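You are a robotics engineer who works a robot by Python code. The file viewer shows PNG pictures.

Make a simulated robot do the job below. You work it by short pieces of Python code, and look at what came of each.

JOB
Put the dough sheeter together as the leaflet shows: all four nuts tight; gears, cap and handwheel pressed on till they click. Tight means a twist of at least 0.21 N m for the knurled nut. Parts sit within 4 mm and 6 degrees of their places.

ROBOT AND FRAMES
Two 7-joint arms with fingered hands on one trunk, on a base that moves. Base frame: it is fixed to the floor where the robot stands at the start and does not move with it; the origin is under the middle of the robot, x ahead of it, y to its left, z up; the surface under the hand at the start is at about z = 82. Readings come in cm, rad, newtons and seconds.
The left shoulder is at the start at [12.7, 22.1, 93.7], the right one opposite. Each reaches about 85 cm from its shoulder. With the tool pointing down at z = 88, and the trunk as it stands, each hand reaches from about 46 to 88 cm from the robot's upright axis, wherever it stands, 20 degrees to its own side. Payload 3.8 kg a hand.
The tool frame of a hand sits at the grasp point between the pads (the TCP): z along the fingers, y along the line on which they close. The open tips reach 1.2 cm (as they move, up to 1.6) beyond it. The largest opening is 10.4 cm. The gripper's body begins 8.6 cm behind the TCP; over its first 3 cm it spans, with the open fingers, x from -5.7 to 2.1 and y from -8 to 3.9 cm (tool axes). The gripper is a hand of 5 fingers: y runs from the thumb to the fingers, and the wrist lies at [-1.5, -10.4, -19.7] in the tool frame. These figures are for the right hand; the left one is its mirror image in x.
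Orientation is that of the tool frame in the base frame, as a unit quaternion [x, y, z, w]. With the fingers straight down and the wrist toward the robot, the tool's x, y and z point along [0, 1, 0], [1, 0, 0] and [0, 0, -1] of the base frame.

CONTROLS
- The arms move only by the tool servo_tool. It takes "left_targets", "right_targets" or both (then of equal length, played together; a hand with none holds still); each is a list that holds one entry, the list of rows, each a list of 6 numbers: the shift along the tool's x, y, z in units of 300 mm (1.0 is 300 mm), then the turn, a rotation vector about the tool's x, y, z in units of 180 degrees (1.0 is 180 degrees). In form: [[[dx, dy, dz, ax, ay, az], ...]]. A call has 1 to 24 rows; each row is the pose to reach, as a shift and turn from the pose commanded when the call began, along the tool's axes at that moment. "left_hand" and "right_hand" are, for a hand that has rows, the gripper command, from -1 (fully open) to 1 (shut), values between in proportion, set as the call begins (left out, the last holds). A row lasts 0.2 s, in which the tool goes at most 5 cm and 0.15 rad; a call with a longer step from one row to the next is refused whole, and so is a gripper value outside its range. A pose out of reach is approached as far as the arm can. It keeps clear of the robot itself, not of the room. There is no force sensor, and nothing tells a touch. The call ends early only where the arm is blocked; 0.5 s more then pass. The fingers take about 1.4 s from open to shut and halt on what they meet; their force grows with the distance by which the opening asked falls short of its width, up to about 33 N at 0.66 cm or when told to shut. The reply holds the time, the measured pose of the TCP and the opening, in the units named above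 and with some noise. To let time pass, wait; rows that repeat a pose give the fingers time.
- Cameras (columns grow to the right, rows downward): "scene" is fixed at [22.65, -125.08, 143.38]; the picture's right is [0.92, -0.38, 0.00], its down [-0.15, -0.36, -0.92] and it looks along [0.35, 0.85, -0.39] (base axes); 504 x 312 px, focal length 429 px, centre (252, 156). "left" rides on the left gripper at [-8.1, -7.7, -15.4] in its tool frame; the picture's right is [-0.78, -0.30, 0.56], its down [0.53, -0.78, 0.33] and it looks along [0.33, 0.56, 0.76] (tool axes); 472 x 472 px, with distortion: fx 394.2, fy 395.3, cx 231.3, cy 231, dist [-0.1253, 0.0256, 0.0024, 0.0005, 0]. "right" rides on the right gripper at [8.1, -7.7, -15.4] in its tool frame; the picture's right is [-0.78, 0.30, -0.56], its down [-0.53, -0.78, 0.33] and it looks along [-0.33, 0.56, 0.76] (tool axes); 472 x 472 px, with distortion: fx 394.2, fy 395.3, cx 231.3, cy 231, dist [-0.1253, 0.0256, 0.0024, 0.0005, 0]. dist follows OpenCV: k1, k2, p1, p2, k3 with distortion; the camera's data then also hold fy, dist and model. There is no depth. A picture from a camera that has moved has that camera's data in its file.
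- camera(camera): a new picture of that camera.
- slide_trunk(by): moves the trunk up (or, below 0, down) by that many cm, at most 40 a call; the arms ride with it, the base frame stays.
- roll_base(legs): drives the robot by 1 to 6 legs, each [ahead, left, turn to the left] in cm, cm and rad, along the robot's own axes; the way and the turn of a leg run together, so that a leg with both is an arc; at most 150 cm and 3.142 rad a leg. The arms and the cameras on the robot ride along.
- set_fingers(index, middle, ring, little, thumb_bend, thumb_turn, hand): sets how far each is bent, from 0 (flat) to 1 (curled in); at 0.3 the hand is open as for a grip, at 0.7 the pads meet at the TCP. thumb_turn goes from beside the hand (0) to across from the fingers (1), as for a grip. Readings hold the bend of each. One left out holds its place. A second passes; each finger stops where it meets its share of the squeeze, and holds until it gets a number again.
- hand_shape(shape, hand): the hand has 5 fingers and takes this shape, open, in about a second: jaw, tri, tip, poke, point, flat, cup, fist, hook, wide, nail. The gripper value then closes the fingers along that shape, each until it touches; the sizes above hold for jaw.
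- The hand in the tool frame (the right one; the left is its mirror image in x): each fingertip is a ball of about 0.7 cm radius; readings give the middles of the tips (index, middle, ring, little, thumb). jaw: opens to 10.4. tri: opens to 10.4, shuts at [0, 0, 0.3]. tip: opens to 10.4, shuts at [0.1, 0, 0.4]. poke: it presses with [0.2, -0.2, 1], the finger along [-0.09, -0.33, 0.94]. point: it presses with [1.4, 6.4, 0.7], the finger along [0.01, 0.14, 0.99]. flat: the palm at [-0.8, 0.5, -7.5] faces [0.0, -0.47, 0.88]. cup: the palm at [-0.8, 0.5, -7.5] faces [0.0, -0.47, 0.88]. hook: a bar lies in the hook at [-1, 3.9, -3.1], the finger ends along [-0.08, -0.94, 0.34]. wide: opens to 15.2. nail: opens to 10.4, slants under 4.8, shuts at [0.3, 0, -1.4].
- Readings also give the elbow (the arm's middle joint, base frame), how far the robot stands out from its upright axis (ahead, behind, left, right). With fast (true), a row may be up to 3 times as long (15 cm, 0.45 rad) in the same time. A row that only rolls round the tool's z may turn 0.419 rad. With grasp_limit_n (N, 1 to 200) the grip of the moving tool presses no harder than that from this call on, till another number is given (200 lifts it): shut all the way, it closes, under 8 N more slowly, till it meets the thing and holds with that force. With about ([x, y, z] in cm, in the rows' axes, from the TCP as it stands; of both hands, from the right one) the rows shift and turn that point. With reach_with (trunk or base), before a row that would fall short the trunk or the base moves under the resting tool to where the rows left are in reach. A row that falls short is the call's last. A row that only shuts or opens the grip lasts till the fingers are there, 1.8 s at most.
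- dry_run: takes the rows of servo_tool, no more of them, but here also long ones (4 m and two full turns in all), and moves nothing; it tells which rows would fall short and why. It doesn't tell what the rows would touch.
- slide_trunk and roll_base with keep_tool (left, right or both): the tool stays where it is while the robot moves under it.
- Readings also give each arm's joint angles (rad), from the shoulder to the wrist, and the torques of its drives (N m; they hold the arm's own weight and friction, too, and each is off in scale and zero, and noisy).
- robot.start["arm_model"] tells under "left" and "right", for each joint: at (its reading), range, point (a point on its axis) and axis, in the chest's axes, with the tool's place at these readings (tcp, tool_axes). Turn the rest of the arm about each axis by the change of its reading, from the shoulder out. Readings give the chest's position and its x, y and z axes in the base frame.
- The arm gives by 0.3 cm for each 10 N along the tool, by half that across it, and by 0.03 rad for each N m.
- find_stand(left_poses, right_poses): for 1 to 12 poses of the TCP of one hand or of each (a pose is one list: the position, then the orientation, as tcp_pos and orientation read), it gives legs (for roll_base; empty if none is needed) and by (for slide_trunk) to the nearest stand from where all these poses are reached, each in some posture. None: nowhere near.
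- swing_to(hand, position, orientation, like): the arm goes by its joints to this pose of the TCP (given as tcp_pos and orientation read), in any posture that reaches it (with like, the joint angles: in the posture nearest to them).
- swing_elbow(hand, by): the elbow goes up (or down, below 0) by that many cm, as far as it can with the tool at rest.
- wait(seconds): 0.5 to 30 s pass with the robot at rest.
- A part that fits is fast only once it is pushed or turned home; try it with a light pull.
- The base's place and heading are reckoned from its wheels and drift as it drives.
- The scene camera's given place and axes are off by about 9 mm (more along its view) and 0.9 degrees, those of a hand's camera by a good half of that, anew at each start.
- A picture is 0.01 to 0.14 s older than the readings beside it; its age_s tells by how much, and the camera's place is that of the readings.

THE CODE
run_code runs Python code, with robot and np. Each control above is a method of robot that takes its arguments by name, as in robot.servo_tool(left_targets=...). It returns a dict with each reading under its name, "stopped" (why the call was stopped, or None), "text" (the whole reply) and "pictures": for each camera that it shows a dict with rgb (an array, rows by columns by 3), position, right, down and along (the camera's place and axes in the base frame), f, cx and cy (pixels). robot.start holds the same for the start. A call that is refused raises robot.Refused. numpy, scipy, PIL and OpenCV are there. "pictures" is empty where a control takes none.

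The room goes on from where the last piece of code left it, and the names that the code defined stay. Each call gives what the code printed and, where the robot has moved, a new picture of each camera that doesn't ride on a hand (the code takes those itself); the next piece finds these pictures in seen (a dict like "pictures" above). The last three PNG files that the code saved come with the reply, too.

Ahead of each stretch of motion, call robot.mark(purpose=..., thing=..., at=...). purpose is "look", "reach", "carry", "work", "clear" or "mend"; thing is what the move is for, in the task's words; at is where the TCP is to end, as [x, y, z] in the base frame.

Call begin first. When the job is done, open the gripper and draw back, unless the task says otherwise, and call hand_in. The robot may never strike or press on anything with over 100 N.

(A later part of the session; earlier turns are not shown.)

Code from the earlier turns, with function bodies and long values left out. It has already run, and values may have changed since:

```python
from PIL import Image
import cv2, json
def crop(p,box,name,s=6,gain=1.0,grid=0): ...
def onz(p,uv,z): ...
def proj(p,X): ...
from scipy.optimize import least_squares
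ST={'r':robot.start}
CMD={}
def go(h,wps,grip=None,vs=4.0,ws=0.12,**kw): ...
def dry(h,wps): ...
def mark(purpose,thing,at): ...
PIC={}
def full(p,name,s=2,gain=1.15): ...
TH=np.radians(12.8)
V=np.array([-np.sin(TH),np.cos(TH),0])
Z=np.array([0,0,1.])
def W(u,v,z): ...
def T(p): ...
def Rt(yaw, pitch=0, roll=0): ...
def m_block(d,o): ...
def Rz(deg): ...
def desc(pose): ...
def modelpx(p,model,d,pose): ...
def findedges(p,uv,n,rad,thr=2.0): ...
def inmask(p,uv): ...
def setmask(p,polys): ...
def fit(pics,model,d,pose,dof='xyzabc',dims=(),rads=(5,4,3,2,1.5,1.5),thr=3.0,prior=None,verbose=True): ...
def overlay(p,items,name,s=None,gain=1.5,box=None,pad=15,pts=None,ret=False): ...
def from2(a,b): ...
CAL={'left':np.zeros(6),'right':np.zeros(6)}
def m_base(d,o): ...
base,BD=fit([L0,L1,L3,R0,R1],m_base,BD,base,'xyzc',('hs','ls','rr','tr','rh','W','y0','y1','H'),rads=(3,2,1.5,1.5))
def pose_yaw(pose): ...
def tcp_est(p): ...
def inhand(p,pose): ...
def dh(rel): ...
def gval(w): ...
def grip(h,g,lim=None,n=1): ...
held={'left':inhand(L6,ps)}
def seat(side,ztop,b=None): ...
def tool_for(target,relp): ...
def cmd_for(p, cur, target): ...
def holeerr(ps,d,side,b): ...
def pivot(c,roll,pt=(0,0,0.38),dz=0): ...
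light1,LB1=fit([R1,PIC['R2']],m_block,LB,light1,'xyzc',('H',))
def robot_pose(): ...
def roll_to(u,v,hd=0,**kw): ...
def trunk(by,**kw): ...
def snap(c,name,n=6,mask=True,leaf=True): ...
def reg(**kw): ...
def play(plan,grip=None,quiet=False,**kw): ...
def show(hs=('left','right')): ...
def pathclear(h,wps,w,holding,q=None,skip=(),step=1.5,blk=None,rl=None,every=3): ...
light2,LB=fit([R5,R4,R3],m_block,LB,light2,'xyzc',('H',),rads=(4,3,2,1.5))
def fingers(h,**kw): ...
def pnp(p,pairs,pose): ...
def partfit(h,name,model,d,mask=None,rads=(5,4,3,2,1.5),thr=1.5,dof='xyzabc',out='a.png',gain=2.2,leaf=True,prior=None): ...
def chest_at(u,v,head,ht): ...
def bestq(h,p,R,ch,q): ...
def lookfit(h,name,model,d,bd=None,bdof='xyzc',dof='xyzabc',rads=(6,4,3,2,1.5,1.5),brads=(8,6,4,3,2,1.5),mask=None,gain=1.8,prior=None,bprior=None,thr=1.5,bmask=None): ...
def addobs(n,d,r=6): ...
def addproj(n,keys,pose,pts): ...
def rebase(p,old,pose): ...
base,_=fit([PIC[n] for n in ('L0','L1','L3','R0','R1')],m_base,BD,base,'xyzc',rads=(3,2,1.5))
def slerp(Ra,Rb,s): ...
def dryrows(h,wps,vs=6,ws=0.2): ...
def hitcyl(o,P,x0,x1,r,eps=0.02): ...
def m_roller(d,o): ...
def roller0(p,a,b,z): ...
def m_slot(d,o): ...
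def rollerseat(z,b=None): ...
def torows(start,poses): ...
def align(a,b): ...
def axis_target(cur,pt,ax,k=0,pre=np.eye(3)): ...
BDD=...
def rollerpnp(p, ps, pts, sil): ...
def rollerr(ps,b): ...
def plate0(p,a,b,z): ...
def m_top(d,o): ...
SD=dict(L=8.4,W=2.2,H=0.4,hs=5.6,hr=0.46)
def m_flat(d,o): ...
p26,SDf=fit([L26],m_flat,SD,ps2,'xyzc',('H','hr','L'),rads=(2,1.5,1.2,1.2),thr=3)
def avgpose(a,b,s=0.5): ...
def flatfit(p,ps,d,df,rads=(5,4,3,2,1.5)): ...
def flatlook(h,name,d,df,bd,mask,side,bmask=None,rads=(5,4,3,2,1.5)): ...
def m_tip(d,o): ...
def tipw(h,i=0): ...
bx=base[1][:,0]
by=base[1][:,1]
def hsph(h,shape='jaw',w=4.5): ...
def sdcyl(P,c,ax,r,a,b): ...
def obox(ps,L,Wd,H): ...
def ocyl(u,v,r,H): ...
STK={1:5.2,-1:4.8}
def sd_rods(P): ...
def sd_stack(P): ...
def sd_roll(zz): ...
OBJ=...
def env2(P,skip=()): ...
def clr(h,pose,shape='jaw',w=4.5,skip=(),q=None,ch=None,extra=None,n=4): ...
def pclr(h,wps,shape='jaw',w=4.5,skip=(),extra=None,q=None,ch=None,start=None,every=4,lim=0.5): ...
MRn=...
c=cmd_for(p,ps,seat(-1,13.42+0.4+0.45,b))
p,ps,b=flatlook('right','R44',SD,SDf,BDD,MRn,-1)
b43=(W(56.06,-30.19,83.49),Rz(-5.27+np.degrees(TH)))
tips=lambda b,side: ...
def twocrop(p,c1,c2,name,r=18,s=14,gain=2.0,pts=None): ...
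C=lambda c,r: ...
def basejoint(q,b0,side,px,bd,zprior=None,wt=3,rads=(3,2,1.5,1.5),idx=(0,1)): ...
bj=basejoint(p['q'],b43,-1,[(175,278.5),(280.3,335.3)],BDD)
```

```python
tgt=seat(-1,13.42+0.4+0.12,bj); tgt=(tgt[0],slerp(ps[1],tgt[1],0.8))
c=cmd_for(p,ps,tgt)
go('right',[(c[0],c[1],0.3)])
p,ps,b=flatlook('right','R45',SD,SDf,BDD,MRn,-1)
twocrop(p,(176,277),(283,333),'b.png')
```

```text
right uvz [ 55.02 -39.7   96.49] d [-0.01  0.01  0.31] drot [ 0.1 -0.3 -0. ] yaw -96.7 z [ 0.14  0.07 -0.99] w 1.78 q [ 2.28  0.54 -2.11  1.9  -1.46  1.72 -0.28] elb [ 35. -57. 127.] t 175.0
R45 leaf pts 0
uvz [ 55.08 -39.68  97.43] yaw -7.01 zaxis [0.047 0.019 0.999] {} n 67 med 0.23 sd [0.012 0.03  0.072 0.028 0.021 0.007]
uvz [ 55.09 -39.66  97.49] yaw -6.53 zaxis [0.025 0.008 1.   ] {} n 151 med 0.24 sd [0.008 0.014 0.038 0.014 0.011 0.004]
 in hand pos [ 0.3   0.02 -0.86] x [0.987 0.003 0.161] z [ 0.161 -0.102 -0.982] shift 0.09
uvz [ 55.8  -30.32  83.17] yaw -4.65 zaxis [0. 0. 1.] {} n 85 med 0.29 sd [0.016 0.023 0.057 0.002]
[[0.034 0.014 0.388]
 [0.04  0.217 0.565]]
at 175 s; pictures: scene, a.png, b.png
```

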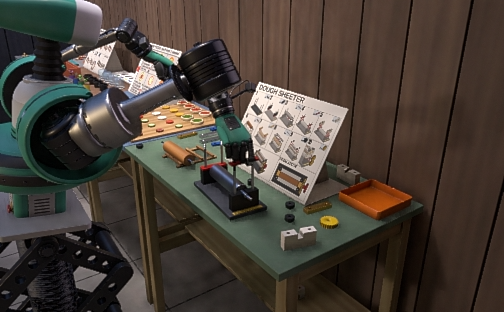

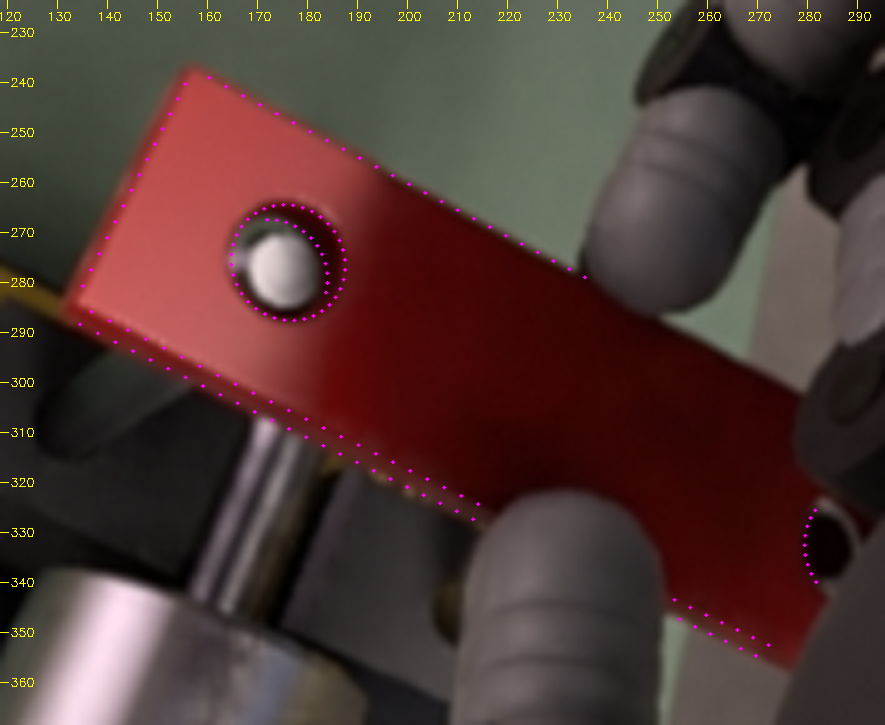

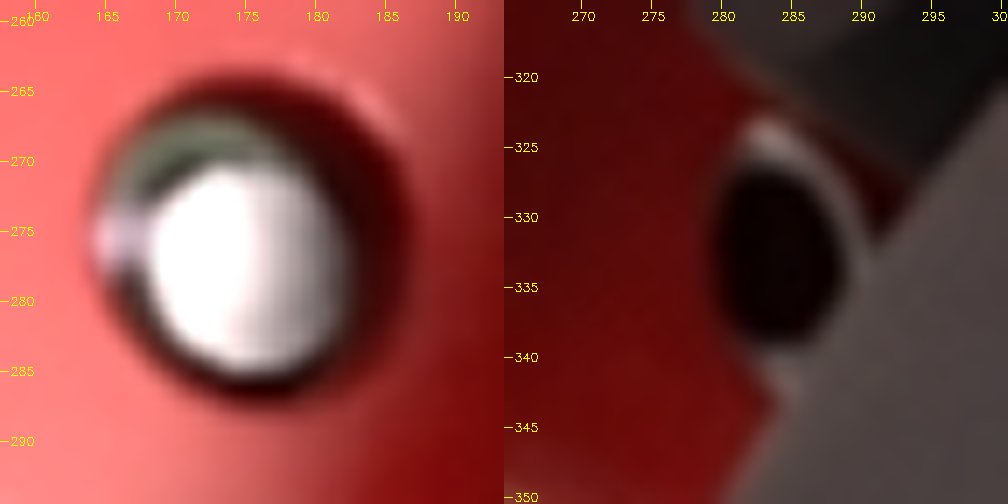

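```python
bj2=basejoint(p['q'],bj,-1,[(175.2,277.6),(283.3,332.3)],BDD)
print(holeerr(ps,SD,-1,bj2))
hb=[ps[0]+ps[1]@np.array([s*2.8,0,-0.45]) for s in(1,-1)]; print(proj(p,np.array(hb)).round(1))
```

```text
uvz [ 56.07 -30.31  83.55] yaw -6.29 zaxis [0. 0. 1.] n 77 tip res [-0.3 -0.3  0.1  0.6]
[[0.038 0.061 0.012]
 [0.041 0.103 0.19 ]]
[[173.3 278.4]
 [283.7 334.3]]
at 175 s; pictures: none, as the robot has not moved
```

```python
p0,R0=CMD['right']; d=-bx*0.05-by*0.08
go('right',[(p0+d-Z*0.1,R0,0.2),(p0+d-Z*1.85,R0,0.3)])
print(ST['r']['right_fingertips'],ST['r']['right_bend'])
p=snap('right','R46',mask=False); crop(p,(110,210,320,380),'a.png',5,1.8,grid=10)
setmask(p,MRn); t,R=tcp_est(p); old=held['right']; ps=flatfit(p,(t+R@old[0],R@old[1]),SD,SDf); print(dh(inhand(p,ps)))
```

```text
right uvz [ 54.76 -39.68  94.61] d [-0.22  0.1   0.28] drot [ 0.1 -0.2 -0.2] yaw -96.8 z [ 0.14  0.07 -0.99] w 1.78 q [ 2.24  0.53 -2.13  1.9  -1.49  1.7  -0.26] elb [ 36. -57. 126.] t 176.7
[[0.29, 1.59, -1.42], [-0.88, -0.27, -5.73], [-2.54, -0.57, -6.38], [-3.76, -0.62, -6.87], [0.2, -1.71, -1.45]] [0.73, 1.0, 1.0, 1.0, 0.5, 1.0]
R46 leaf pts 0
uvz [ 55.14 -39.66  95.6 ] yaw -7.61 zaxis [0.117 0.001 0.993] {} n 65 med 0.25 sd [0.012 0.025 0.061 0.025 0.022 0.007]
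uvz [ 55.13 -39.65  95.62] yaw -6.40 zaxis [0.068 0.005 0.998] {} n 146 med 0.19 sd [0.007 0.013 0.039 0.012 0.014 0.005]
pos [ 0.31 -0.03 -0.93] x [0.977 0.01  0.213] z [ 0.212 -0.099 -0.972]
at 177 s; pictures: scene, a.png
```

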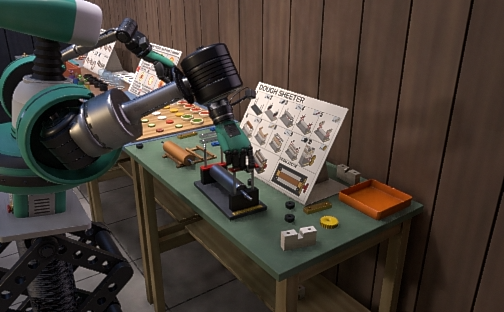

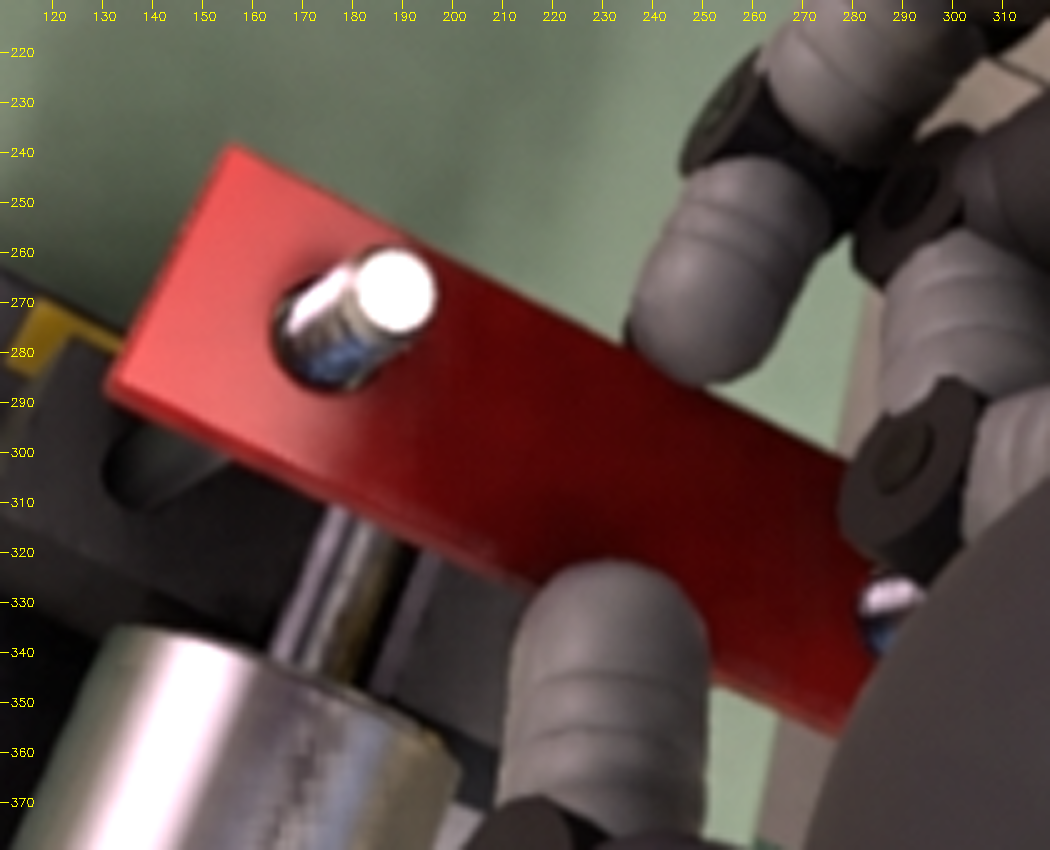

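```python
mark('clear','red shim',CMD['right'][0])
grip('right',gval(3.6),200)
p=snap('right','R47',mask=False); full(p,'a.png',2,1.5)
```

```text
right uvz [ 54.78 -39.67  94.57] d [-0.19  0.1   0.24] drot [ 0.1 -0.1 -0. ] yaw -96.7 z [ 0.14  0.07 -0.99] w 3.56 q [ 2.24  0.53 -2.13  1.9  -1.49  1.7  -0.26] elb [ 36. -57. 126.] t 178.2
[[0.23, 2.53, -1.39], [-0.87, -0.36, -4.63], [-2.5, -0.6, -5.69], [-3.62, -0.82, -6.21], [0.19, -2.55, -1.53]] [0.67, 0.93, 0.96, 0.97, 0.47, 1.0]
R47 leaf pts 0
at 178 s; pictures: scene, a.png
```

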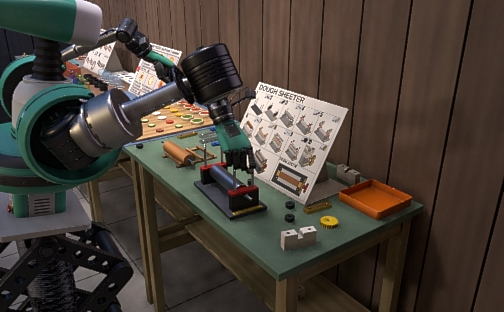

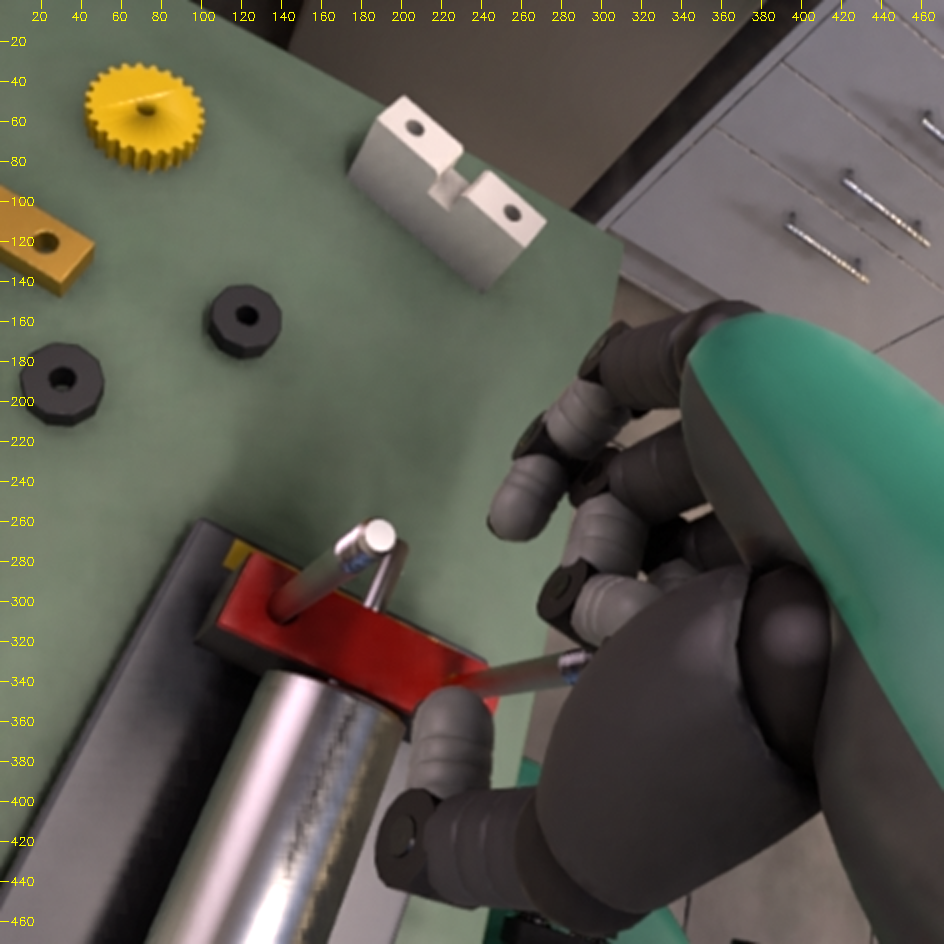

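```python
p=PIC['R47']; setmask(p,[[(204,342),(235,338),(248,350),(248,472),(185,472),(185,400),(204,385)],[(133,300),(185,255),(205,270),(190,305),(150,315)],[(225,330),(300,318),(300,340),(230,352)]])
s,_=fit([p],m_top,SD,seat(-1,5.2,bj2),'xyzc',rads=(4,3,2,1.5)); overlay(p,[(m_top,SD,s)],'a.png',gain=1.8)
STK[-1]=5.2; OBJ.pop('shim2')
for k in ('R43','R44','R47','R40'):
    l,_=fit([PIC[k]],m_block,LB,light1,'xyc',rads=(5,3,2,1.5))
l,dd=fit([PIC[k] for k in('R43','R44','R47','R40')],m_block,LB,light1,'xyzc',dims=('H',),rads=(4,3,2,1.5))
overlay(PIC['R47'],[(m_block,dd,l)],'b.png',gain=1.2)
for k,v in PIC.items():
    if v['cam']=='left' and abs(v['rd']['left_gripper_width']-8.3)<0.6: print(k,v['rd']['left_gripper_width'],v['rd']['left_fingertips'],T(v['cmd']['left'][0]).round(1),T(v['cmd']['left'][1][:,2]).round(2))
```

```text
uvz [ 55.14 -39.64  89.29] yaw -5.84 zaxis [0. 0. 1.] {} n 53 med 0.09 sd [0.009 0.024 0.093 0.003]
uvz [ 56.35 -61.13  86.15] yaw -18.00 zaxis [0. 0. 1.] {} n 165 med 0.22 sd [0.009 0.011 0.004]
uvz [ 56.28 -61.1   86.15] yaw -17.90 zaxis [0. 0. 1.] {} n 168 med 0.22 sd [0.009 0.011 0.004]
uvz [ 56.38 -61.05  86.15] yaw -17.97 zaxis [0. 0. 1.] {} n 163 med 0.20 sd [0.008 0.011 0.004]
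uvz [ 56.14 -61.17  86.15] yaw -18.03 zaxis [0. 0. 1.] {} n 185 med 0.16 sd [0.006 0.006 0.002]
uvz [ 56.27 -61.3   85.94] yaw -17.97 zaxis [0. 0. 1.] {'H': 4.085} n 685 med 0.31 sd [0.006 0.012 0.014 0.002 0.02 ]
L6 8.12 [[0.04, 5.13, 0.54], [0.88, -0.18, -5.36], [2.38, -0.79, -6.13], [3.5, -0.79, -6.64], [0.01, -4.41, 0.27]] [ 52.9 -14.9  86.2] [ 0.  0. -1.]
L7 7.79 [[-0.06, 5.03, 0.43], [0.88, -0.27, -5.83], [2.45, -0.45, -6.63], [3.61, -0.5, -7.01], [0.04, -4.22, 0.34]] [ 56.8 -21.  103.7] [ 0.  0. -1.]
L8 7.79 [[-0.06, 5.03, 0.43], [0.88, -0.27, -5.83], [2.45, -0.45, -6.63], [3.61, -0.5, -7.01], [0.04, -4.22, 0.34]] [ 56.6 -21.  101.5] [-0.01  0.01 -1.  ]
L9 8.3 [[-0.06, 5.32, 0.43], [0.88, -0.27, -5.83], [2.45, -0.45, -6.63], [3.61, -0.5, -7.01], [-0.03, -4.17, 0.4]] [ 56.6 -20.9 100.3] [-0.01  0.01 -1.  ]
L10 8.14 [[-0.14, 5.39, 0.36], [0.88, -0.27, -5.83], [2.45, -0.45, -6.63], [3.61, -0.5, -7.01], [0.01, -4.13, 0.27]] [ 56.6 -20.7  95. ] [-0.06 -0.46 -0.89]
L11 8.13 [[0.02, 5.42, 0.41], [0.88, -0.27, -5.83], [2.45, -0.45, -6.63], [3.61, -0.5, -7.01], [-0.08, -4.26, 0.31]] [ 56.6 -20.7  87.7] [-0.06 -0.46 -0.89]
at 178 s; pictures: a.png, b.png
```

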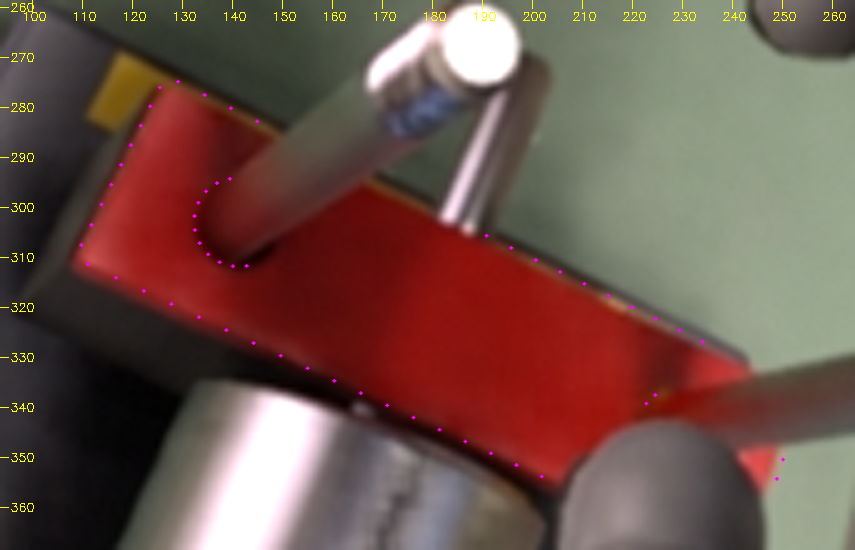

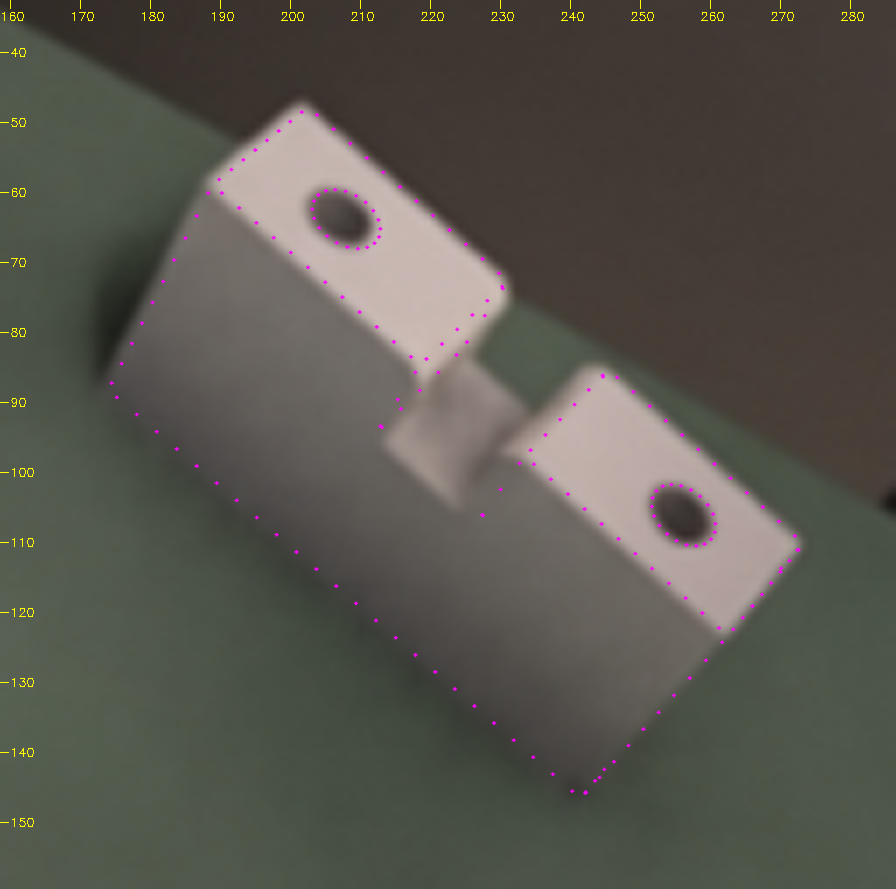

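```python
s=snap('scene','S8',n=12,mask=False)
print([k for k in PIC if k.startswith('S')], 'scene' in CAL, np.round(s['position'],2), np.round(PIC['S6']['position'],2), np.round(PIC['S7']['position'],2))
crop(s,(190,150,280,225),'a.png',12,1.8,grid=10)
```

```text
['S0', 'S1', 'S2', 'S3', 'S4', 'S5', 'S6', 'S7', 'S8'] False [  22.65 -125.08  143.38] [  22.65 -125.08  143.38] [  22.65 -125.08  143.38]
at 178 s; pictures: a.png
```

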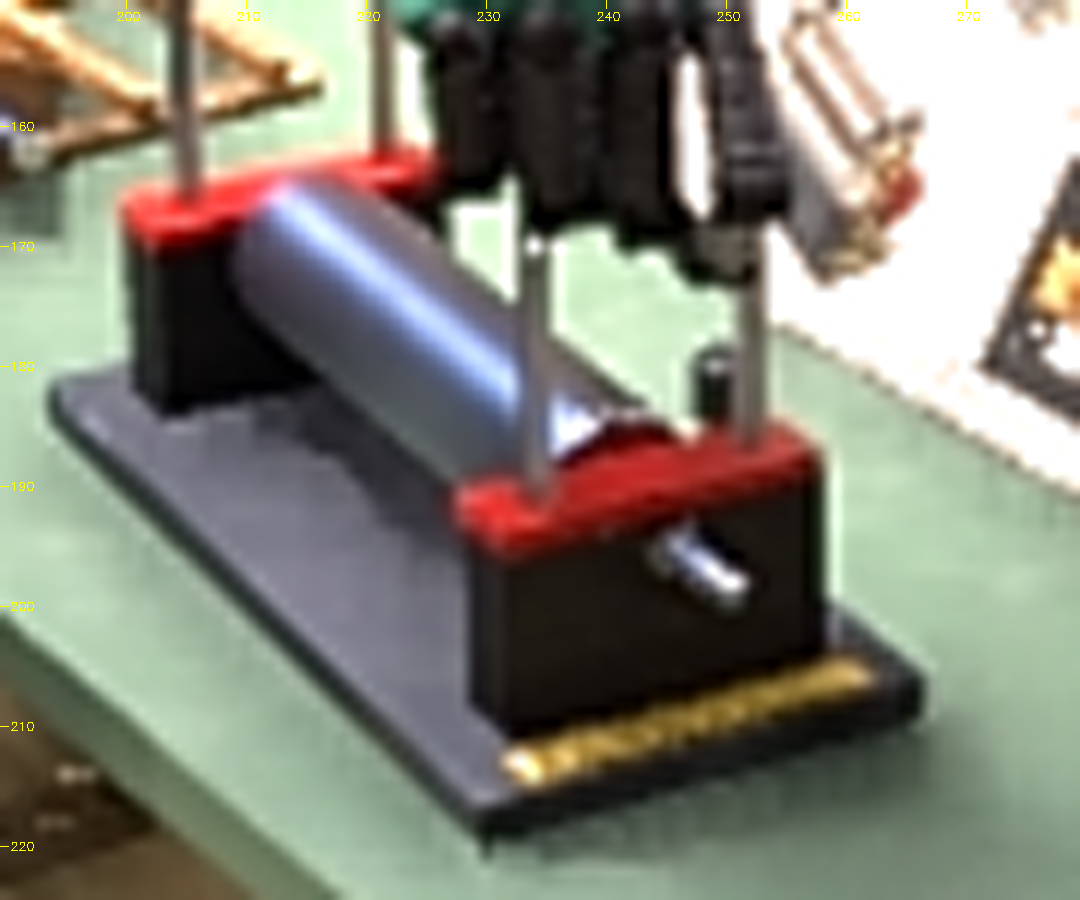

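```python
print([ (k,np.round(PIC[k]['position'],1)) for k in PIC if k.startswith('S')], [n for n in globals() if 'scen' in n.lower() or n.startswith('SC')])
bs,_=fit([s],m_base,BDD,base,'xyc',rads=(6,4,3,2,1.5))
overlay(s,[(m_top,dict(SD,n=10),seat(-1,5.25,bs)),(m_top,dict(SD,n=10),seat(1,5.25,bs)),(m_base,BDD,bs)],'a.png',gain=1.8,box=(190,140,280,225),s=11)
light1=(W(56.25,-61.12,86.15),l[1]); OBJ['light1']=obox(light1,8.4,2.2,4.1)
qR=np.array(ST['r']['right_joint angles'])
Rk=Rt(-18); pk=light1[0]-Z*0.75-Rk@[0,0.3,0]
print(clr('right',(pk,Rk),'tip',10.4,('light1',),qR))
Rl=Rt(-6.1); pl=seat(1,5.25+4.1)[0]-Z*0.75-Rl@[0,0.3,0]
for ro in (0,10,20,28): print(ro,clr('right',pivot((pl,Rl),ro),'tip',8.4,(),qR))
```

```text
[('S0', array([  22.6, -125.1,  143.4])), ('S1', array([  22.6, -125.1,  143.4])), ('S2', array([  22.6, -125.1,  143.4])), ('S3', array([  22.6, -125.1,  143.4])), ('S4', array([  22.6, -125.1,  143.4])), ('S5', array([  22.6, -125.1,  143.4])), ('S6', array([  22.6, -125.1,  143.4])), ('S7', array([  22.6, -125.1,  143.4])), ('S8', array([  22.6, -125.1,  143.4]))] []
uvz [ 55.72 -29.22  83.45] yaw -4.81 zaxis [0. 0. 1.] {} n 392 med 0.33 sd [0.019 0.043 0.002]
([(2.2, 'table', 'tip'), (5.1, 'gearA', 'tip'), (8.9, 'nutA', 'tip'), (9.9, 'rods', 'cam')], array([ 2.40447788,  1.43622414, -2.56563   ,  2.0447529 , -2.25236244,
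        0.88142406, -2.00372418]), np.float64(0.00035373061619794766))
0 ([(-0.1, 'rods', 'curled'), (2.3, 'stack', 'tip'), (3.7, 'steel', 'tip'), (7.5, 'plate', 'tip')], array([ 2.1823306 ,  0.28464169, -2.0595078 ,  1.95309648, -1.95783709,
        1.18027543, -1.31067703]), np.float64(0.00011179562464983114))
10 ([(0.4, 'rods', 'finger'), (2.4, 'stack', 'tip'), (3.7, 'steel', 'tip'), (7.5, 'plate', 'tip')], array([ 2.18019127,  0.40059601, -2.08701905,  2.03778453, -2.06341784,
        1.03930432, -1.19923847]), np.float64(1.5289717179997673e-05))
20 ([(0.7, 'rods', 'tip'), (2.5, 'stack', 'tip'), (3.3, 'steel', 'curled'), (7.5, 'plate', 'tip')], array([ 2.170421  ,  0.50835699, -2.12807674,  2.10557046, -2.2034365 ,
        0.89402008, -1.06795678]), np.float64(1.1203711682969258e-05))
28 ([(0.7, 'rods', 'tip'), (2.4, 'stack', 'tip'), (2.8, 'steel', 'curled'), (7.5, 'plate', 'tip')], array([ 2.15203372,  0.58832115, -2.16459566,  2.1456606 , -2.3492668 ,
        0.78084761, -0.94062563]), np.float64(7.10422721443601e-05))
at 178 s; pictures: a.png
```

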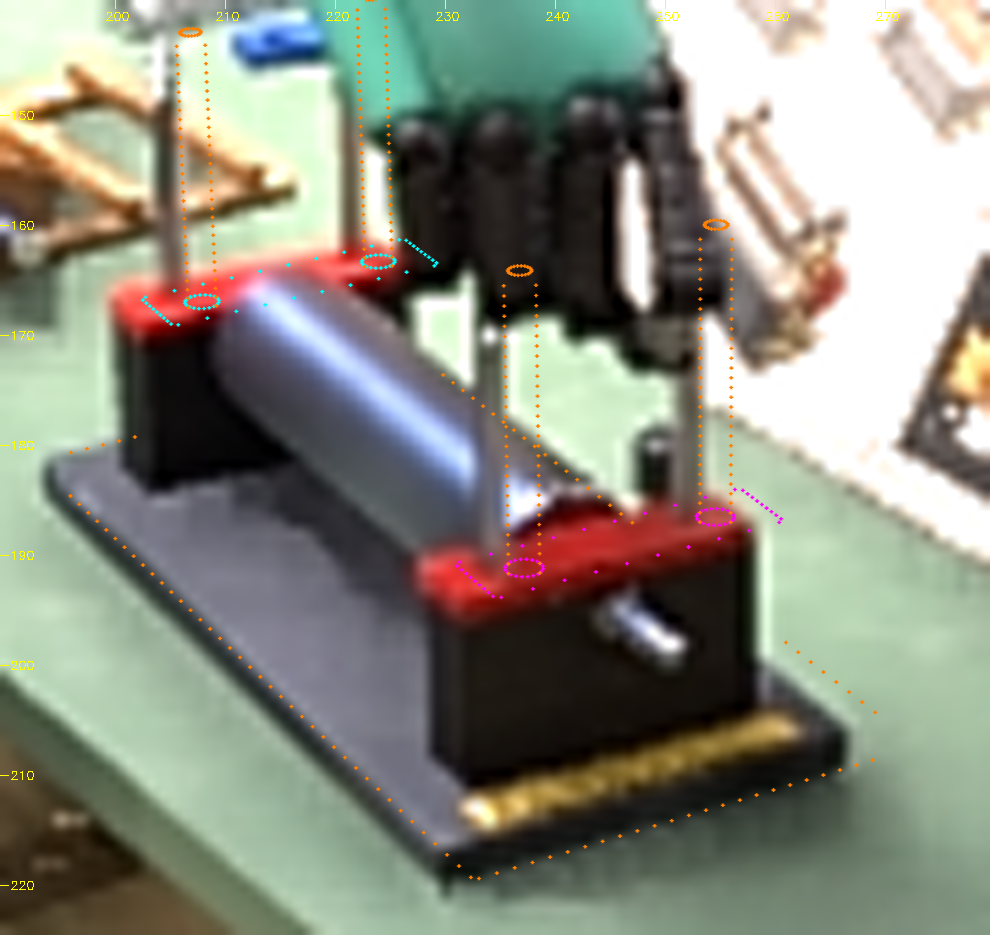

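```python
p0,R0=CMD['right']
wr=[(p0+Z*4,R0,2),(W(55.5,-50,99),slerp(R0,Rk,0.5),4),(pk+Z*7,Rk,4),(pk+Z*3.5,Rk,2)]
pclr('right',wr,'tip',10.4,('light1',))
if dry('right',wr):
    mark('reach','light block',pk)
    go('right',wr,grip=-1)
    p=snap('right','R48',mask=False); full(p,'a.png',2,1.2); print(ST['r']['right_fingertips'])
```

```text
[ 55.  -39.8  96.3] [(1.5, 'rods', 'curled'), (6.1, 'steel', 'tip'), (7.6, 'stack', 'tip')] e 0.000 jm 0.28
[ 55.1 -43.2  98.6] [(2.5, 'rods', 'tip'), (8.2, 'steel', 'tip'), (9.2, 'stack', 'tip')] e 0.000 jm 0.30
[ 55.4 -47.7  98.9] [(2.4, 'rods', 'tip'), (9.2, 'steel', 'tip'), (9.4, 'stack', 'tip')] e 0.000 jm 0.35
[ 55.6 -52.5  97.5] [(7.4, 'rods', 'tip'), (9.9, 'steel', 'tip'), (10.6, 'stack', 'tip')] e 0.000 jm 0.26
[ 55.8 -57.4  94.6] [(11.4, 'table', 'tip'), (11.5, 'gearA', 'tip'), (12.0, 'steel', 'tip')] e 0.000 jm 0.17
[ 56.  -61.   90.6] [(7.5, 'table', 'tip'), (8.2, 'gearA', 'tip'), (11.0, 'nutA', 'tip')] e 0.000 jm 0.10
[ 56.  -61.   88.9] [(5.7, 'table', 'tip'), (6.9, 'gearA', 'tip'), (10.0, 'nutA', 'tip')] e 0.000 jm 0.08
q [ 2.44  1.49 -2.49  2.07 -2.17  0.98 -2.1 ]
every row is in reach
right 
right uvz [ 55.98 -60.96  88.84] d [ 0.02  0.07 -0.06] drot [ 0.2 -0.   0. ] yaw -18.0 z [ 0.  0. -1.] w 9.9 q [ 2.2   1.5  -2.23  2.07 -2.17  1.   -2.12] elb [ 16. -72. 115.] t 181.9
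R48 leaf pts 0
[[0.02, 5.68, 0.34], [-0.87, -0.36, -4.63], [-2.61, -0.73, -5.53], [-3.62, -0.82, -6.21], [0.11, -6.0, 0.2]]
at 182 s; pictures: scene, a.png
```

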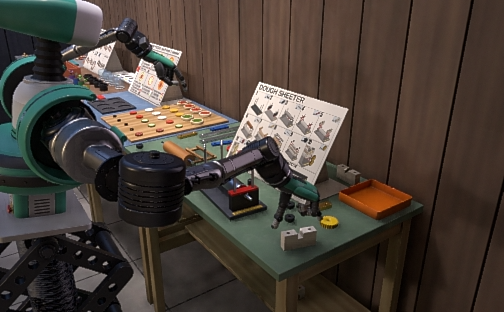

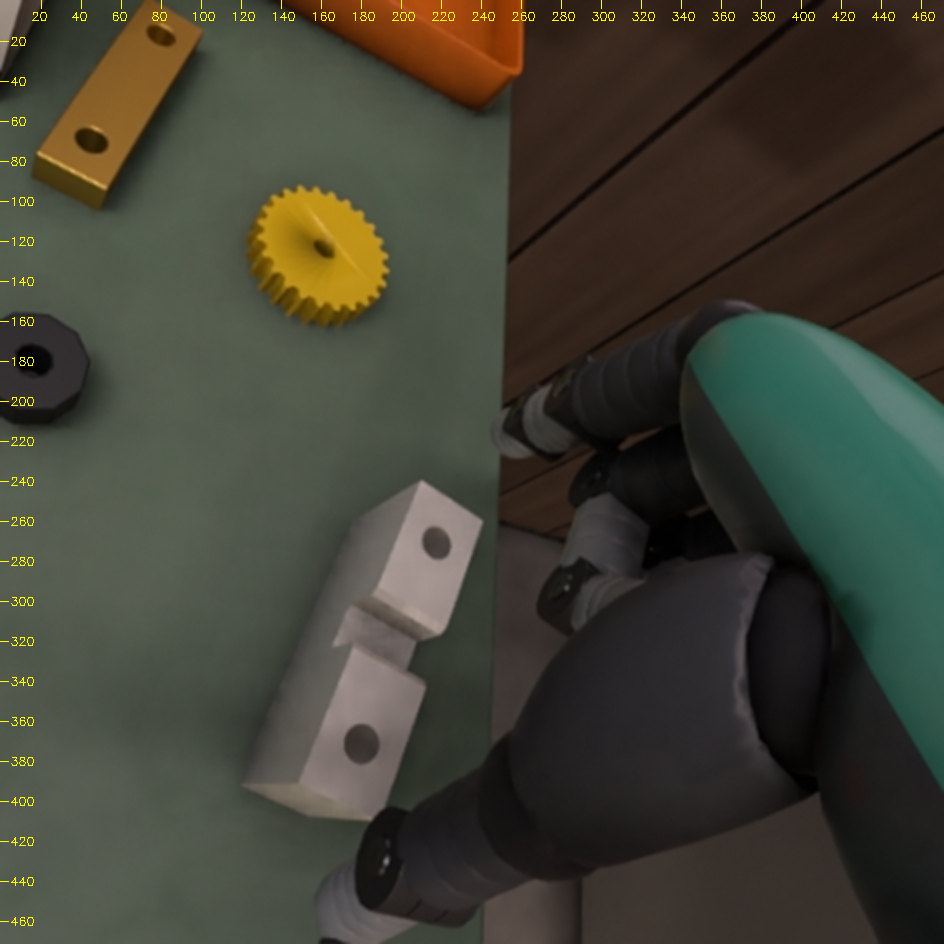

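```python
p=PIC['R48']; setmask(p,[[(176,405),(205,400),(250,365),(250,472),(150,472)]])
l,_=fit([p],m_block,LB,light1,'xyzc',rads=(5,3,2,1.5)); overlay(p,[(m_block,LB,l)],'a.png',gain=1.3)
t,R=tcp_est(p); off=CMD['right'][0]-t; print(T(off).round(2))
Rk=Rt(pose_yaw(l)); pk=l[0]-Z*0.75-Rk@[0.05,0.0,0]+off
print(T(pk))
go('right',[(pk+Z*1.5,Rk,1.2),(pk,Rk,1.0)])
grip('right',1,15)
go('right',[(pk+Z*1.0,Rk,0.5),(pk+Z*3.0,Rk,1.0)])
print(ST['r']['right_fingertips'])
p=snap('right','R49',mask=False); full(p,'b.png',2,1.2)
```

```text
uvz [ 56.24 -61.18  86.18] yaw -17.94 zaxis [0. 0. 1.] {} n 178 med 0.10 sd [0.005 0.008 0.016 0.001]
[-0.04  0.05 -0.01]
[ 56.18594758 -61.17882462  85.41262891]
right uvz [ 56.11 -60.97  85.57] d [-0.07  0.21  0.16] drot [ 0.2 -0.  -0.1] yaw -18.0 z [ 0.  0. -1.] w 9.9 q [ 2.13  1.47 -2.26  2.04 -2.25  0.92 -2.05] elb [ 17. -72. 114.] t 183.2
right uvz [ 56.24 -60.94  85.69] d [0.05 0.23 0.28] drot [ 0.2 -0.  -0.1] yaw -18.1 z [ 0.  0. -1.] w 9.19 q [ 2.13  1.47 -2.26  2.04 -2.25  0.92 -2.05] elb [ 17. -72. 114.] t 184.5
[[0.14, 4.73, 0.64], [-0.97, -0.25, -5.3], [-2.53, -0.66, -6.05], [-3.58, -0.8, -6.58], [0.01, -4.98, 0.34]] [0.37, 0.97, 0.98, 1.0, 0.37, 0.99]
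right uvz [ 56.04 -61.03  88.59] d [-0.15  0.15  0.18] drot [ 0.2 -0.  -0.1] yaw -18.1 z [ 0.  0. -1.] w 9.18 q [ 2.17  1.51 -2.2   2.07 -2.18  0.99 -2.12] elb [ 16. -72. 114.] t 185.9
[[0.14, 4.73, 0.64], [-0.89, -0.21, -5.83], [-2.5, -0.49, -6.55], [-3.69, -0.65, -7.05], [0.01, -4.98, 0.34]]
R49 leaf pts 0
at 186 s; pictures: scene, a.png, b.png
```

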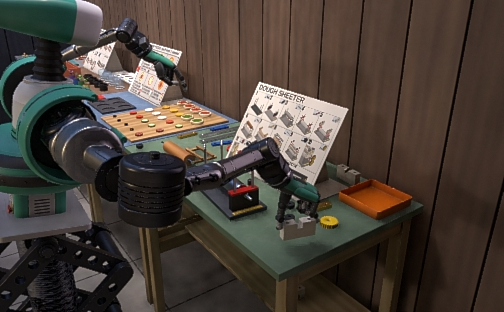

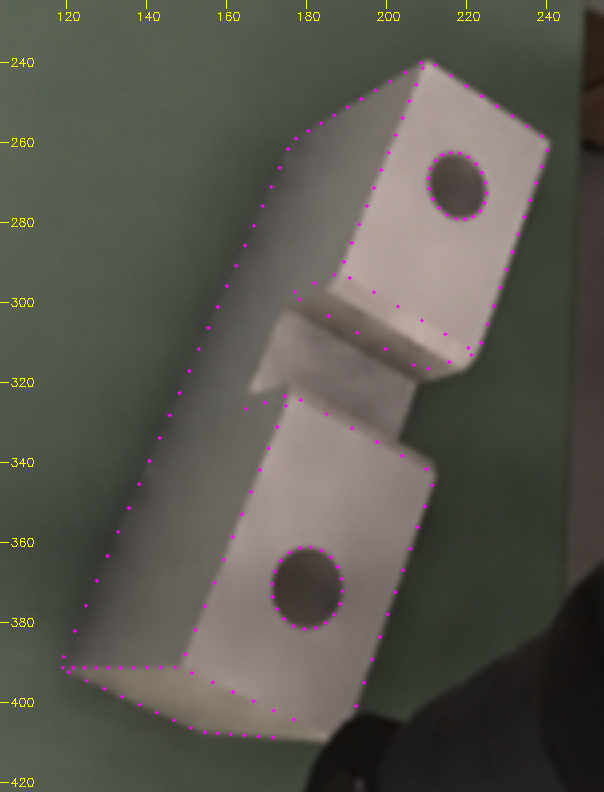

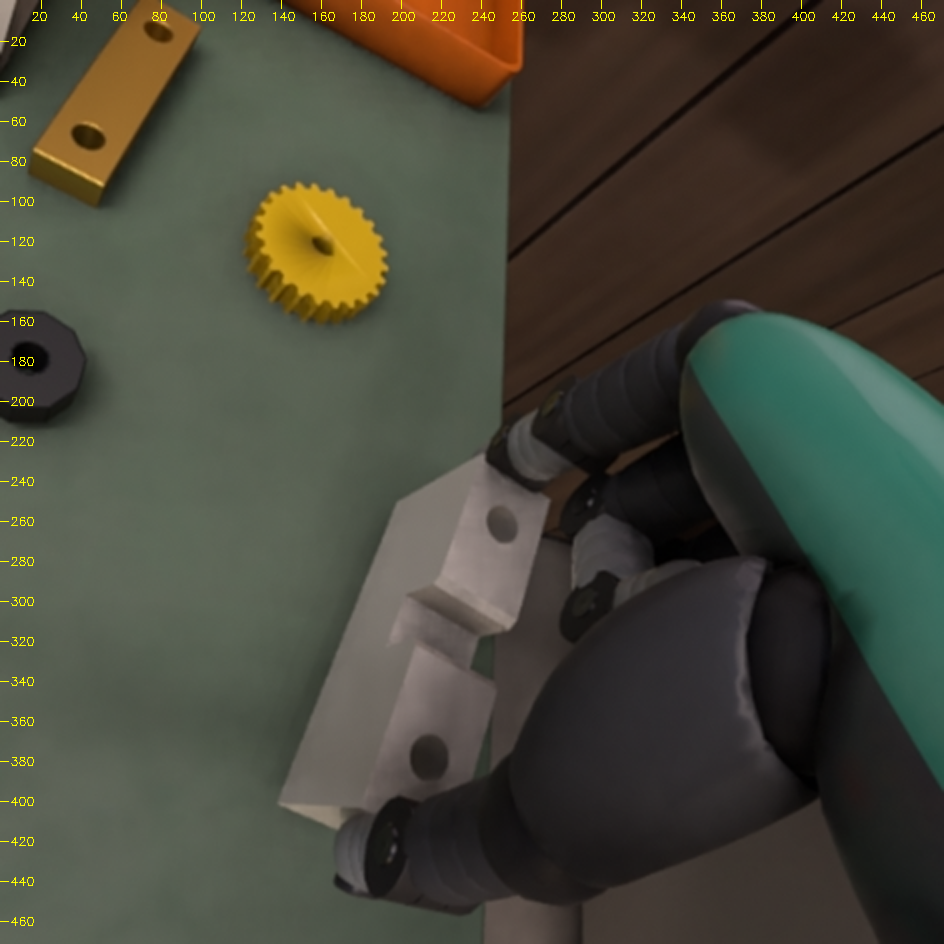

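```python
MRe=[[(471,212),(441,183),(366,150),(341,160),(280,186),(255,205),(240,222),(246,236),(262,247),(278,248),(278,265),(283,275),(278,300),(280,322),(262,350),(252,380),(215,398),(190,397),(180,402),(165,412),(164,445),(190,457),(240,459),(290,456),(330,425),(385,400),(426,472),(471,472)]]
p=PIC['R49']; setmask(p,MRe); t,R=tcp_est(p)
ps=(t+R@[-0.1,-0.1,-0.55],R@np.array([[0,1,0],[1,0,0],[0,0,-1.]]))
ps,_=fit([p],m_block,LB,ps,'xyzabc',rads=(7,5,3,2,1.5,1.5),thr=1.5); held['right']=inhand(p,ps); print(dh(held['right']))
overlay(p,[(m_block,LB,ps)],'c.png',gain=1.3)
tg=tool_for(seat(1,13.42+4.1+2.0),held['right']); tg=(tg[0]-Z*0.2,tg[1])
BP2=np.array([[x,y,z] for x in np.linspace(-4.2,4.2,9) for y in(-1.1,1.1) for z in(0,-2,-4.1)])
p0,R0=CMD['right']
wr=[(W(55.5,-58,97),slerp(R0,tg[1],0.2),3),(W(55.5,-49,102.5),slerp(R0,tg[1],0.5),3.5),(tg[0]+Z*0.5-V*4,tg[1],4),(tg[0],tg[1],2)]
OBJ.pop('light1',None)
q=pclr('right',wr,'tip',8.4,('table',),extra=held['right'][0]+BP2@held['right'][1].T); dry('right',wr)
```

```text
uvz [ 55.87 -61.13  89.12] yaw -17.27 zaxis [-0.001 -0.008  1.   ] {} n 148 med 0.09 sd [0.006 0.009 0.016 0.002 0.002 0.001]
pos [-0.06 -0.16 -0.41] x [0.012 1.    0.001] z [-0.005  0.001 -1.   ]
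[ 56.  -60.4  90.6] [(7.4, 'gearA', 'part'), (8.4, 'nutA', 'part'), (12.0, 'rods', 'cam')] e 0.000 jm 0.39
[ 55.5 -55.8  98.4] [(11.6, 'nutA', 'part'), (12.3, 'steel', 'part'), (13.5, 'gearA', 'part')] e 0.000 jm 0.34
[ 55.7 -45.5 102.6] [(4.3, 'rods', 'part'), (10.7, 'stack', 'part'), (10.9, 'steel', 'part')] e 0.000 jm 0.30
[ 56.7 -31.7 102.8] [(6.9, 'rods', 'part'), (9.4, 'steel', 'part'), (11.9, 'stack', 'part')] e 0.000 jm 0.41
[ 57.2 -22.2 102.5] [(2.0, 'rods', 'part'), (9.2, 'steel', 'part'), (10.2, 'stack', 'part')] e 0.000 jm 0.58
[ 57.2 -20.8 102.4] [(2.0, 'rods', 'part'), (9.0, 'steel', 'part'), (10.0, 'stack', 'part')] e 0.000 jm 0.61
q [ 2.25  0.36 -1.84  1.9  -1.78  1.36 -1.52]
every row is in reach
right
at 186 s; pictures: scene, c.png
```

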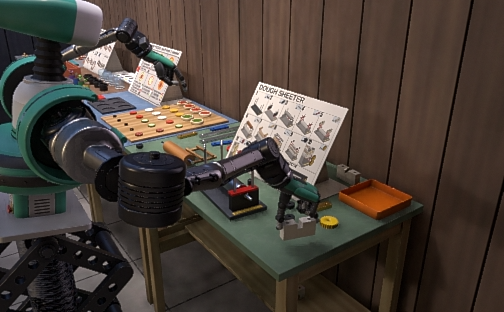

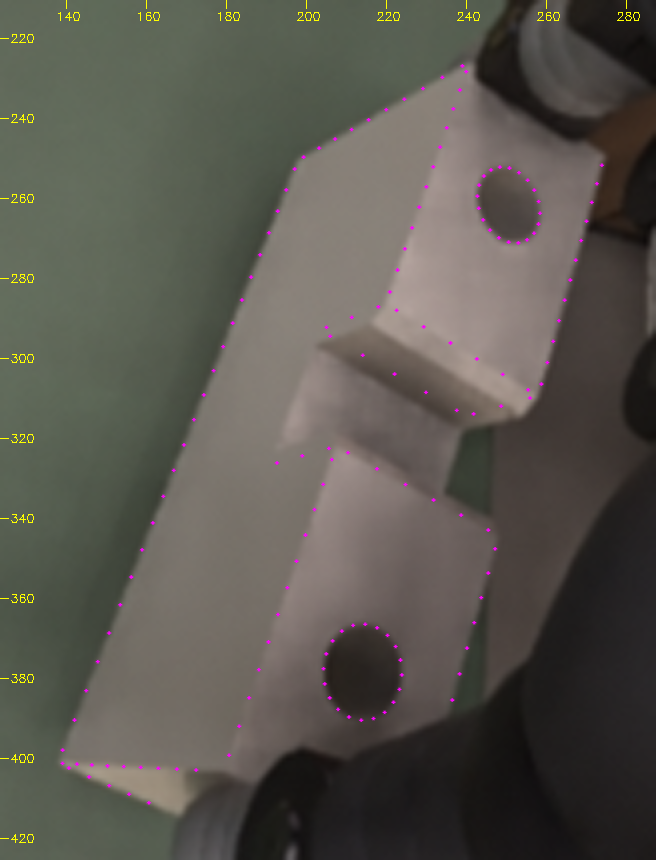

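```python
mark('carry','light block',tg[0]-Z*10)
go('right',wr)
BDS=dict(BD,z0=[5.25,5.25],occ=[((-4.2,8.4,0),(4.2,10.6,5.25)),((-4.2,-10.6,0),(4.2,-8.4,5.25))])
p,ps,b=lookfit('right','R50',m_block,LB,BDS,mask=MRe,gain=1.3,bprior=[1,1,0.1,1,1,1])
print(holeerr(ps,LB,1,b))
```

```text
right uvz [ 56.92 -20.66 102.54] d [-0.25  0.18  0.17] drot [-0.3  0.2 -0.3] yaw -7.1 z [-0.   -0.01 -1.  ] w 9.19 q [ 2.21  0.37 -1.79  1.9  -1.8   1.4  -1.53] elb [ 38. -52. 127.] t 190.0
R50 leaf pts 25
uvz [ 56.96 -20.89 102.91] yaw -6.61 zaxis [ 0.004 -0.003  1.   ] {} n 151 med 0.11 sd [0.007 0.009 0.017 0.002 0.002 0.001]
 in hand pos [-0.07 -0.15 -0.38] x [0.007 1.    0.004] z [-0.011  0.004 -1.   ] shift 0.03
uvz [ 56.19 -30.51  83.55] yaw -6.20 zaxis [0. 0. 1.] {} n 179 med 0.12 sd [0.006 0.01  0.061 0.001]
[[-0.294  0.136  1.823]
 [-0.294  0.176  1.848]]
at 190 s; pictures: scene, a.png, b.png
```

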